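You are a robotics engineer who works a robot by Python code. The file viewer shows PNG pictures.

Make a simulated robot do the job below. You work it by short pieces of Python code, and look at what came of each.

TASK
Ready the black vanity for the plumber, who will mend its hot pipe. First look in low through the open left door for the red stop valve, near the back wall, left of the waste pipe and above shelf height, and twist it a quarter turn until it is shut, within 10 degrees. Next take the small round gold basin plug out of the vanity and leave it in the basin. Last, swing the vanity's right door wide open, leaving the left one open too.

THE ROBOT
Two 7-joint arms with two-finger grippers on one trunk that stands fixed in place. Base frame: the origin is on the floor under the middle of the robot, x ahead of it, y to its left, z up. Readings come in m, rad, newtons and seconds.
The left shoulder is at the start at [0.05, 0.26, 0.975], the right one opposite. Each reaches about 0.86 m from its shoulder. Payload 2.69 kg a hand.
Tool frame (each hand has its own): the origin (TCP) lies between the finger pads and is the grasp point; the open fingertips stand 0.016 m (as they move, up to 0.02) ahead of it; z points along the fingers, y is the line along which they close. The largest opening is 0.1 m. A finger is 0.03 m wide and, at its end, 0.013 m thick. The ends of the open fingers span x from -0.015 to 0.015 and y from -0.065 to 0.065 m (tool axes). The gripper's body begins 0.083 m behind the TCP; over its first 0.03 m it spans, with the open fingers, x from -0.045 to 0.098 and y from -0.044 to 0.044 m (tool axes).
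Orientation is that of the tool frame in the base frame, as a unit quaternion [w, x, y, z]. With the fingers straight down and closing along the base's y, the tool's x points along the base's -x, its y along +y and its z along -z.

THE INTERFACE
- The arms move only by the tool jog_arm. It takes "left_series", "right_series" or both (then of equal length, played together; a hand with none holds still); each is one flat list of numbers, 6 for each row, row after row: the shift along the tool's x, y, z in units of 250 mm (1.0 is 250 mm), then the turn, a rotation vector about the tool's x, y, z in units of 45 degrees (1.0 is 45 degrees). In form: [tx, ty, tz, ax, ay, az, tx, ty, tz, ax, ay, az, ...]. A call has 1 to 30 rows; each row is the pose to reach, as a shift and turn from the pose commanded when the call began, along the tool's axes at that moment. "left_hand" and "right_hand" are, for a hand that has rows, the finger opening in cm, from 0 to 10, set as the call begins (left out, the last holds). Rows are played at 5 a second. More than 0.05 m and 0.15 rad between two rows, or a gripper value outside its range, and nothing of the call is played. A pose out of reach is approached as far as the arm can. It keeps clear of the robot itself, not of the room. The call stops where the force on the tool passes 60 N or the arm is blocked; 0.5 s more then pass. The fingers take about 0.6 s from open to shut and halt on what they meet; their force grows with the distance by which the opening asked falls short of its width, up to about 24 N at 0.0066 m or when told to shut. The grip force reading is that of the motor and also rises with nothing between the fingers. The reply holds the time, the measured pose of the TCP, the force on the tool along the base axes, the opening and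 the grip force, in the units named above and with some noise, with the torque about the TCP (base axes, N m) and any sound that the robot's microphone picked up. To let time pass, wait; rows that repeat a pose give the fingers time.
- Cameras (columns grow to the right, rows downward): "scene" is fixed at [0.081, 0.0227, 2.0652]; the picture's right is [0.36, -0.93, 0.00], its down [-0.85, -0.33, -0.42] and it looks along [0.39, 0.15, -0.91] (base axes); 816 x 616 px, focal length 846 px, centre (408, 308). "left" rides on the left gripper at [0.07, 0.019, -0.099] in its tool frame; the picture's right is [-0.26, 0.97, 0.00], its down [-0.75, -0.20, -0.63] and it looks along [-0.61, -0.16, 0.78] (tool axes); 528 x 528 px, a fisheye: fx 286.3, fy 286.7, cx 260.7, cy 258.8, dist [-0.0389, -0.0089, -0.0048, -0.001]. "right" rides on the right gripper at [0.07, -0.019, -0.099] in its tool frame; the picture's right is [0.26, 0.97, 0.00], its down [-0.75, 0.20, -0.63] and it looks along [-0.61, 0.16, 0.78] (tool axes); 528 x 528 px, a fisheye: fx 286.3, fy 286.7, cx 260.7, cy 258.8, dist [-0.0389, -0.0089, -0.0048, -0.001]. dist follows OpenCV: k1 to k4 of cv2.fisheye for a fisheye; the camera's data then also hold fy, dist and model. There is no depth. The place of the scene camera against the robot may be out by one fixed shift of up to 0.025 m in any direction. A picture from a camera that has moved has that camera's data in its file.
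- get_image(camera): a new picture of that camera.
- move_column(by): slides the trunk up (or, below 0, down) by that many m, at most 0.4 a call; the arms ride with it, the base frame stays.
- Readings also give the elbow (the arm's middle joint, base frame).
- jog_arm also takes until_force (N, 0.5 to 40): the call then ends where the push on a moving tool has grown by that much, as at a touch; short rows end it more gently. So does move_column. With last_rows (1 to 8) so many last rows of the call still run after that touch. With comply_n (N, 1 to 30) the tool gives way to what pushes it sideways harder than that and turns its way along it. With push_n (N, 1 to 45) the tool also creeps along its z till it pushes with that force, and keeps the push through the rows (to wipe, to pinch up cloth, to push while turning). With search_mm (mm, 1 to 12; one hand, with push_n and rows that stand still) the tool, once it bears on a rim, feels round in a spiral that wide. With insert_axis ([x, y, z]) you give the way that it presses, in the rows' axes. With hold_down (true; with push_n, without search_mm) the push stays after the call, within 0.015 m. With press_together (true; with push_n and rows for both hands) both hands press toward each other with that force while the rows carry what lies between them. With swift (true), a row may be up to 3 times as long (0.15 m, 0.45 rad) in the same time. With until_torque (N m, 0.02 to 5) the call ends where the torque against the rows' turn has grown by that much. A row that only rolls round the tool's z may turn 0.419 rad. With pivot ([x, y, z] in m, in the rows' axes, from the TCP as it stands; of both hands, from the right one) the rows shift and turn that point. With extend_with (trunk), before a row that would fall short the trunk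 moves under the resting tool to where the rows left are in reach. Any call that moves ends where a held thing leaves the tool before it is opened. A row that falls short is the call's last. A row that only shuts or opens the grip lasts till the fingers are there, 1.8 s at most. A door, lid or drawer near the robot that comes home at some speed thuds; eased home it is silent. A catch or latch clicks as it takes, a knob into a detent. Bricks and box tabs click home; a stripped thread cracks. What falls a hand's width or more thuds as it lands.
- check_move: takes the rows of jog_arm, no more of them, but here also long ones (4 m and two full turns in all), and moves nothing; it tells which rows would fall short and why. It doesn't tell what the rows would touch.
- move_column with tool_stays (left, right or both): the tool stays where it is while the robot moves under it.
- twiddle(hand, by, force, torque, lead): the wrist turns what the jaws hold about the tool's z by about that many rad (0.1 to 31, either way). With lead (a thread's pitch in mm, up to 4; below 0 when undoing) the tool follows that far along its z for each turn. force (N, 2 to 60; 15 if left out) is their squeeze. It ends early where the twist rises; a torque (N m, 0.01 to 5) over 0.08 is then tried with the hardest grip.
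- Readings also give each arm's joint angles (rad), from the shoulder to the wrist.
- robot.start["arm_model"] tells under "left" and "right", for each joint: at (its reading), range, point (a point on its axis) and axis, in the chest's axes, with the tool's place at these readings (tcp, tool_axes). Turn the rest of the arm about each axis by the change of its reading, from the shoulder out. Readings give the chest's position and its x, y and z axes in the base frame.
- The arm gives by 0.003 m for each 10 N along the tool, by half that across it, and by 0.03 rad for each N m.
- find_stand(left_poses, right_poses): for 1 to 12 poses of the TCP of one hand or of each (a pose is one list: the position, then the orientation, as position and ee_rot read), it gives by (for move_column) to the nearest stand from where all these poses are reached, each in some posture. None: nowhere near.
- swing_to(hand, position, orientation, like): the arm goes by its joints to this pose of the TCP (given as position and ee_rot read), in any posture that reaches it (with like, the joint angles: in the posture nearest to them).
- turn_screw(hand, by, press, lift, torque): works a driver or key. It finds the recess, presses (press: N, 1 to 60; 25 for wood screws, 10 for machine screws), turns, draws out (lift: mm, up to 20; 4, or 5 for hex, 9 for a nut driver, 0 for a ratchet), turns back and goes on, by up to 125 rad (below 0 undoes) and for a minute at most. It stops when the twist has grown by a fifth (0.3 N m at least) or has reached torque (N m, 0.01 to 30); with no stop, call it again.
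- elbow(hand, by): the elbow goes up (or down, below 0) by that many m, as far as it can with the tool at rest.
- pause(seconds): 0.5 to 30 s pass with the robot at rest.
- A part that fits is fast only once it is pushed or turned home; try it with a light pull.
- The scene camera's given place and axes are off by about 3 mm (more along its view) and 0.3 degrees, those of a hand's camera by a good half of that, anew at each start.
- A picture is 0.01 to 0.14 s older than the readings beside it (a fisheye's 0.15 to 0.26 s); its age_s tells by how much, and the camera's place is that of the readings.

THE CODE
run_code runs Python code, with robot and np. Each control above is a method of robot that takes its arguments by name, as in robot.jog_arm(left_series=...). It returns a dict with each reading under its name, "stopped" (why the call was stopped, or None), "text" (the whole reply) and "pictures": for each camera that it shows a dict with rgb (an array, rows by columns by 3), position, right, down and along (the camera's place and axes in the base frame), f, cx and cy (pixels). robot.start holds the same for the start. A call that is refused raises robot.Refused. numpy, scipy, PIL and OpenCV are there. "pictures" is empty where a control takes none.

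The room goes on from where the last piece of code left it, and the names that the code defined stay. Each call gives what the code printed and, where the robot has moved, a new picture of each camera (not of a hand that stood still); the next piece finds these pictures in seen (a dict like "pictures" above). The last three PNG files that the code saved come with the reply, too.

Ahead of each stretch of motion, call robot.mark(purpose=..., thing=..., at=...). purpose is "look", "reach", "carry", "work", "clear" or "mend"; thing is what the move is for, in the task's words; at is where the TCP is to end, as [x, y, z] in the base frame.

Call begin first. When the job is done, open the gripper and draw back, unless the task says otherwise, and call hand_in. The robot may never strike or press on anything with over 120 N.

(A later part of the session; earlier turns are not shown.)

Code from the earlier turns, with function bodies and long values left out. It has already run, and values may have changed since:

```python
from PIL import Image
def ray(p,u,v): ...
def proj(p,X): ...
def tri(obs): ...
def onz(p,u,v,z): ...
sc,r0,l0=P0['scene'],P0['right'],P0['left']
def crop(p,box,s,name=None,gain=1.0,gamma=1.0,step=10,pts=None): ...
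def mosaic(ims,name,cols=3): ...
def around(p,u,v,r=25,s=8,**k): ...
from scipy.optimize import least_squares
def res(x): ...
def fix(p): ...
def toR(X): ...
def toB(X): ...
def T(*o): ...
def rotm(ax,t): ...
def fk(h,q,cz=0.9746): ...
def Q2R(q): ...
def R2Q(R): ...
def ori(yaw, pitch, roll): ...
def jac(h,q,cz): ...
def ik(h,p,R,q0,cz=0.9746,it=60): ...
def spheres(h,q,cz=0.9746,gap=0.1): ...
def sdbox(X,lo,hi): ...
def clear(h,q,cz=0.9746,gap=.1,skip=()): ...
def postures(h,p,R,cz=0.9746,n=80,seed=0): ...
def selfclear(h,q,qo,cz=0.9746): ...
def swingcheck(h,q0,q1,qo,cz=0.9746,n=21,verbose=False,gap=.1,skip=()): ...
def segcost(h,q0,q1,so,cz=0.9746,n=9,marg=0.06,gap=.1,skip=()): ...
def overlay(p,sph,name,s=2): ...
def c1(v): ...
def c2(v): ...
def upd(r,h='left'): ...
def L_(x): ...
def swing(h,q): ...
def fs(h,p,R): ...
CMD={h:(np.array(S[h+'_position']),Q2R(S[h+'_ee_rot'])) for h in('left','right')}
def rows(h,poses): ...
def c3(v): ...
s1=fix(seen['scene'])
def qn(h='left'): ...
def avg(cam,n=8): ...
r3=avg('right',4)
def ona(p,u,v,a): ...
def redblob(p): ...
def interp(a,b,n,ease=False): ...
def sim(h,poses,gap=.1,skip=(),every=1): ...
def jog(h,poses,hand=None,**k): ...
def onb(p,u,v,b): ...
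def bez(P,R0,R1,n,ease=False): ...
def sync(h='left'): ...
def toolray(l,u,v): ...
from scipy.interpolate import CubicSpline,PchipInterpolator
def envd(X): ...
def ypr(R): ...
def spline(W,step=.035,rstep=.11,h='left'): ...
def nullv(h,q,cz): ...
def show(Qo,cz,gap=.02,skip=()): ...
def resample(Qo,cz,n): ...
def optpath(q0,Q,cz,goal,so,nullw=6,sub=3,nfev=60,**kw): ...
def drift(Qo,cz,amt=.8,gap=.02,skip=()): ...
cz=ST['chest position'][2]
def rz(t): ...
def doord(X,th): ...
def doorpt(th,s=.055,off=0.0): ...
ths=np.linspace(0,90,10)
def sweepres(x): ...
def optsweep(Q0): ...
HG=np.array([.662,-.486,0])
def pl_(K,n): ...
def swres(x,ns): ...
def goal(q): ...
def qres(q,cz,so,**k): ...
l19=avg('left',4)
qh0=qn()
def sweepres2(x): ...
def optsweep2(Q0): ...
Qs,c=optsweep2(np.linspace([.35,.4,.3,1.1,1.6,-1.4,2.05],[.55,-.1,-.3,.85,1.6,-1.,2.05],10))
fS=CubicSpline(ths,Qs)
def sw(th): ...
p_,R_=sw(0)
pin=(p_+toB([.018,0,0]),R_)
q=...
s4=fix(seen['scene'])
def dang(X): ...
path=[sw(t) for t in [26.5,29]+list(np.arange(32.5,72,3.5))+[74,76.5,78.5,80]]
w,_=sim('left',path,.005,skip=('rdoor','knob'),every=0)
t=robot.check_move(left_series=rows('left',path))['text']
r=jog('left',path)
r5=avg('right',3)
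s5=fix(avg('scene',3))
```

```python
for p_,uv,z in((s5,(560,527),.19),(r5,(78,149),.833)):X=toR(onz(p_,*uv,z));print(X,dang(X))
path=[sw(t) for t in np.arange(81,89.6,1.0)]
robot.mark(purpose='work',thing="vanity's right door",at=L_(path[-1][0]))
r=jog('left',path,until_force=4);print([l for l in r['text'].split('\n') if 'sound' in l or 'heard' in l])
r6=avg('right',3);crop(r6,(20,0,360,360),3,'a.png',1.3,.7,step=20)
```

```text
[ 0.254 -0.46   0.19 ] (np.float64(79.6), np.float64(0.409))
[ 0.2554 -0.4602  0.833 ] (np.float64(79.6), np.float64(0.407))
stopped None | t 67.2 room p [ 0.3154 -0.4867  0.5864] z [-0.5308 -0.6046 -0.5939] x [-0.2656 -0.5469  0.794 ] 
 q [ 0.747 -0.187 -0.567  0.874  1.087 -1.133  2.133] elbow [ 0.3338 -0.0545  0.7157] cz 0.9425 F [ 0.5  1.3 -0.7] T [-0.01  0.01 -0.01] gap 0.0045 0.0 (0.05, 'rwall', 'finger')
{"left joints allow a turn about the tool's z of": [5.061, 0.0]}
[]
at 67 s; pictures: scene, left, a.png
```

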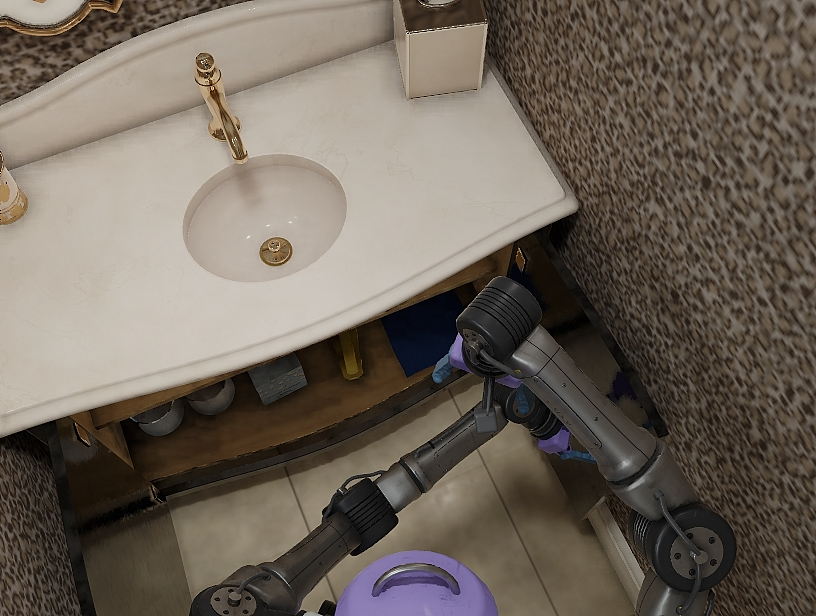

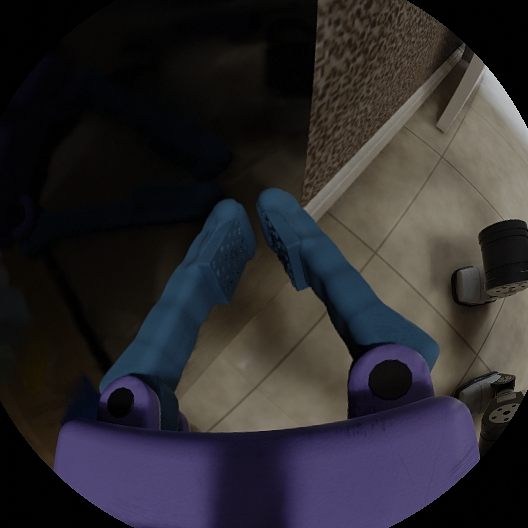

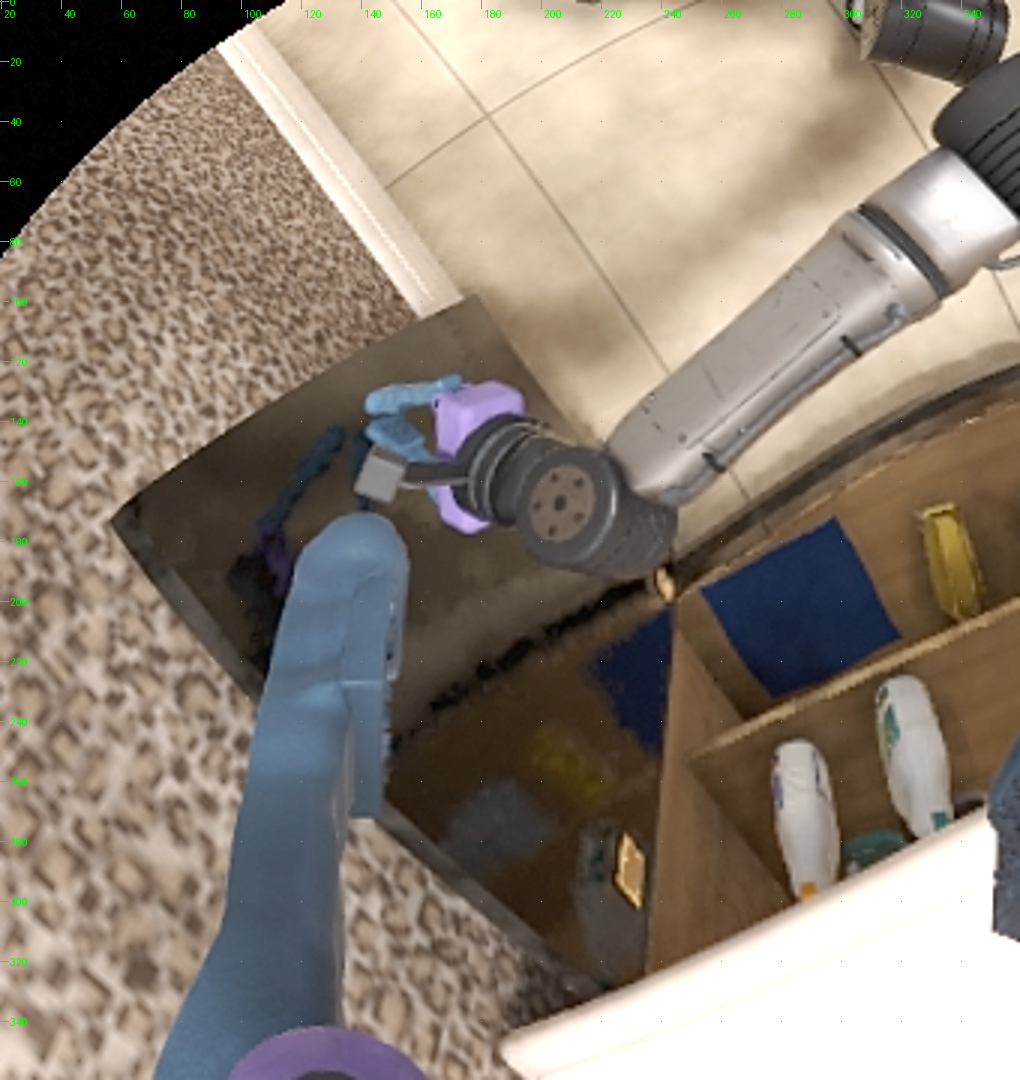

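```python
X=toR(onz(r6,56,174,.833));print(X,dang(X))
robot.mark(purpose='clear',thing="vanity's right door",at=L_(sw(52)[0]))
r=jog('left',[sw(t) for t in(86,81,75)])
r=jog('left',[sw(t) for t in(69,62,56,52)],hand=10)
r7=avg('right',3);s7=fix(avg('scene',3))
crop(r7,(20,0,528,360),2,'a.png',1.3,.7,step=20)
d=np.abs(s7['rgb']-s1['rgb'].astype(float)).mean(2);Image.fromarray(np.clip(d*5,0,255).astype(np.uint8)).save('b.png')
s=spheres('left',qn(),cz,.1);print('hand to door',(doord(s[:,:3],89)-s[:,3]).min())
```

```text
[ 0.2563 -0.5198  0.833 ] (np.float64(88.0), np.float64(0.407))
stopped None | t 68.3 room p [ 0.3268 -0.4019  0.5832] z [-0.6817 -0.5135 -0.5211] x [-0.1731 -0.5789  0.7968] 
 q [ 0.614 -0.04  -0.492  1.086  1.237 -1.379  2.155] elbow [0.3477 0.0016 0.6788] cz 0.9425 F [-0.6 -0.1 -0.3] T [-0.04  0.03 -0.01] gap 0.0045 0.0 (0.102, 'rdoor', 'wrist')
{"left joints allow a turn about the tool's z of": [5.061, -0.873]}
stopped None | t 69.6 room p [ 0.3836 -0.2734  0.5764] z [-0.7294 -0.5509 -0.4056] x [ 0.0203 -0.6101  0.792 ] 
 q [ 0.382  0.211 -0.318  1.354  1.456 -1.532  2.211] elbow [0.3582 0.109  0.648 ] cz 0.9427 F [-0.7  0.5  0.8] T [-0.    0.03 -0.01] gap 0.1002 0.1 (0.027, 'rdoor', 'wrist')
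{"left joints allow a turn about the tool's z of": [5.061, -0.698]}
hand to door 0.17870970417968512
at 70 s; pictures: scene, left, a.png, b.png
```

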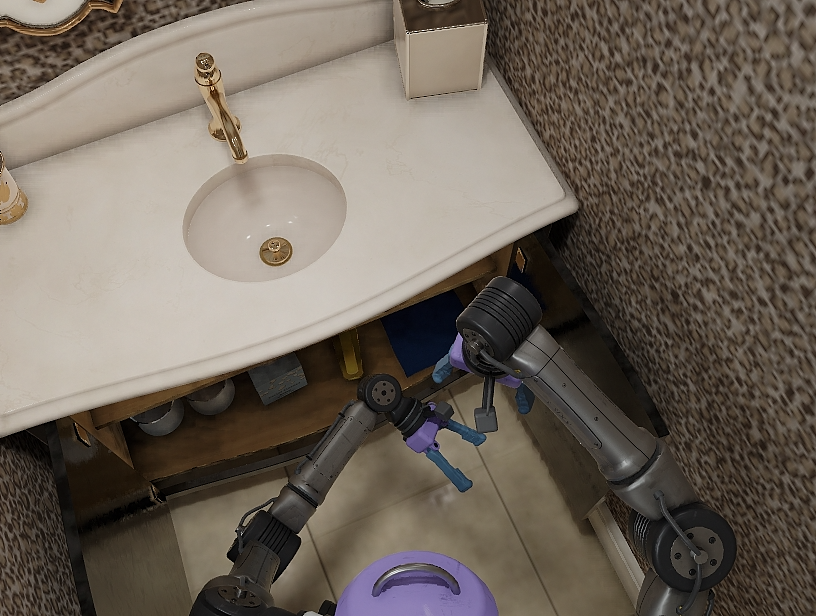

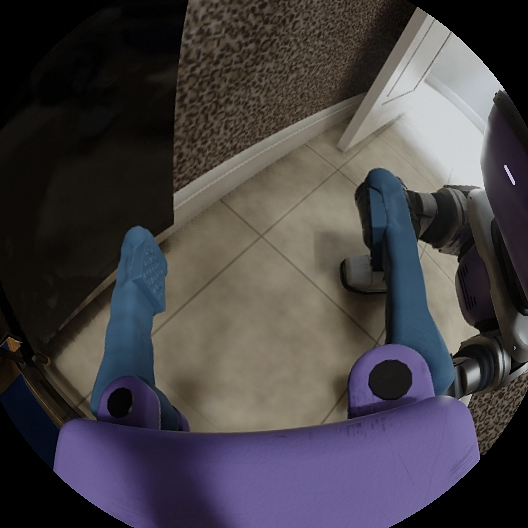

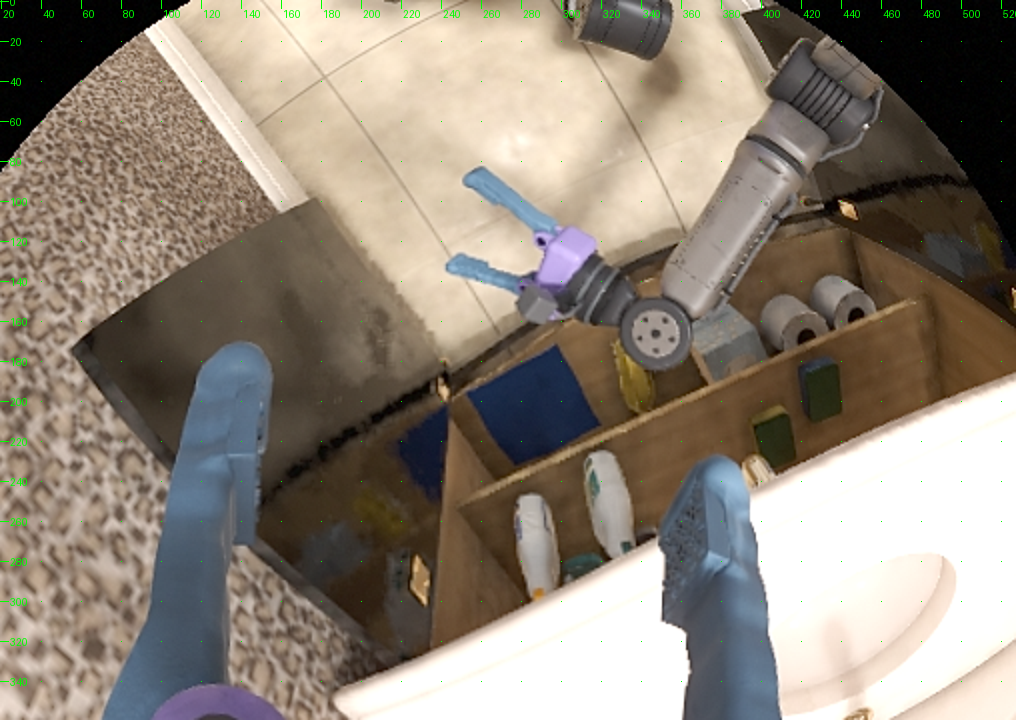

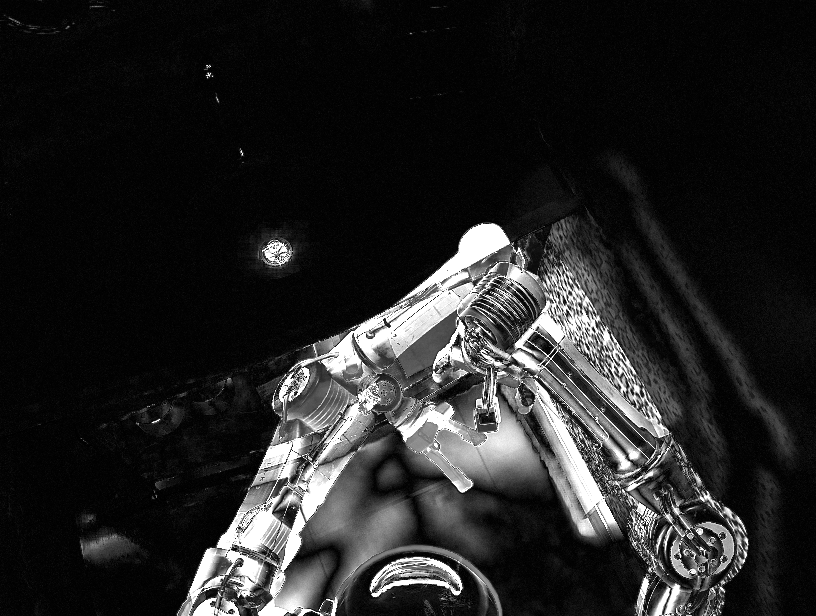

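Request:
hand_in()

```text
Handed in.
```

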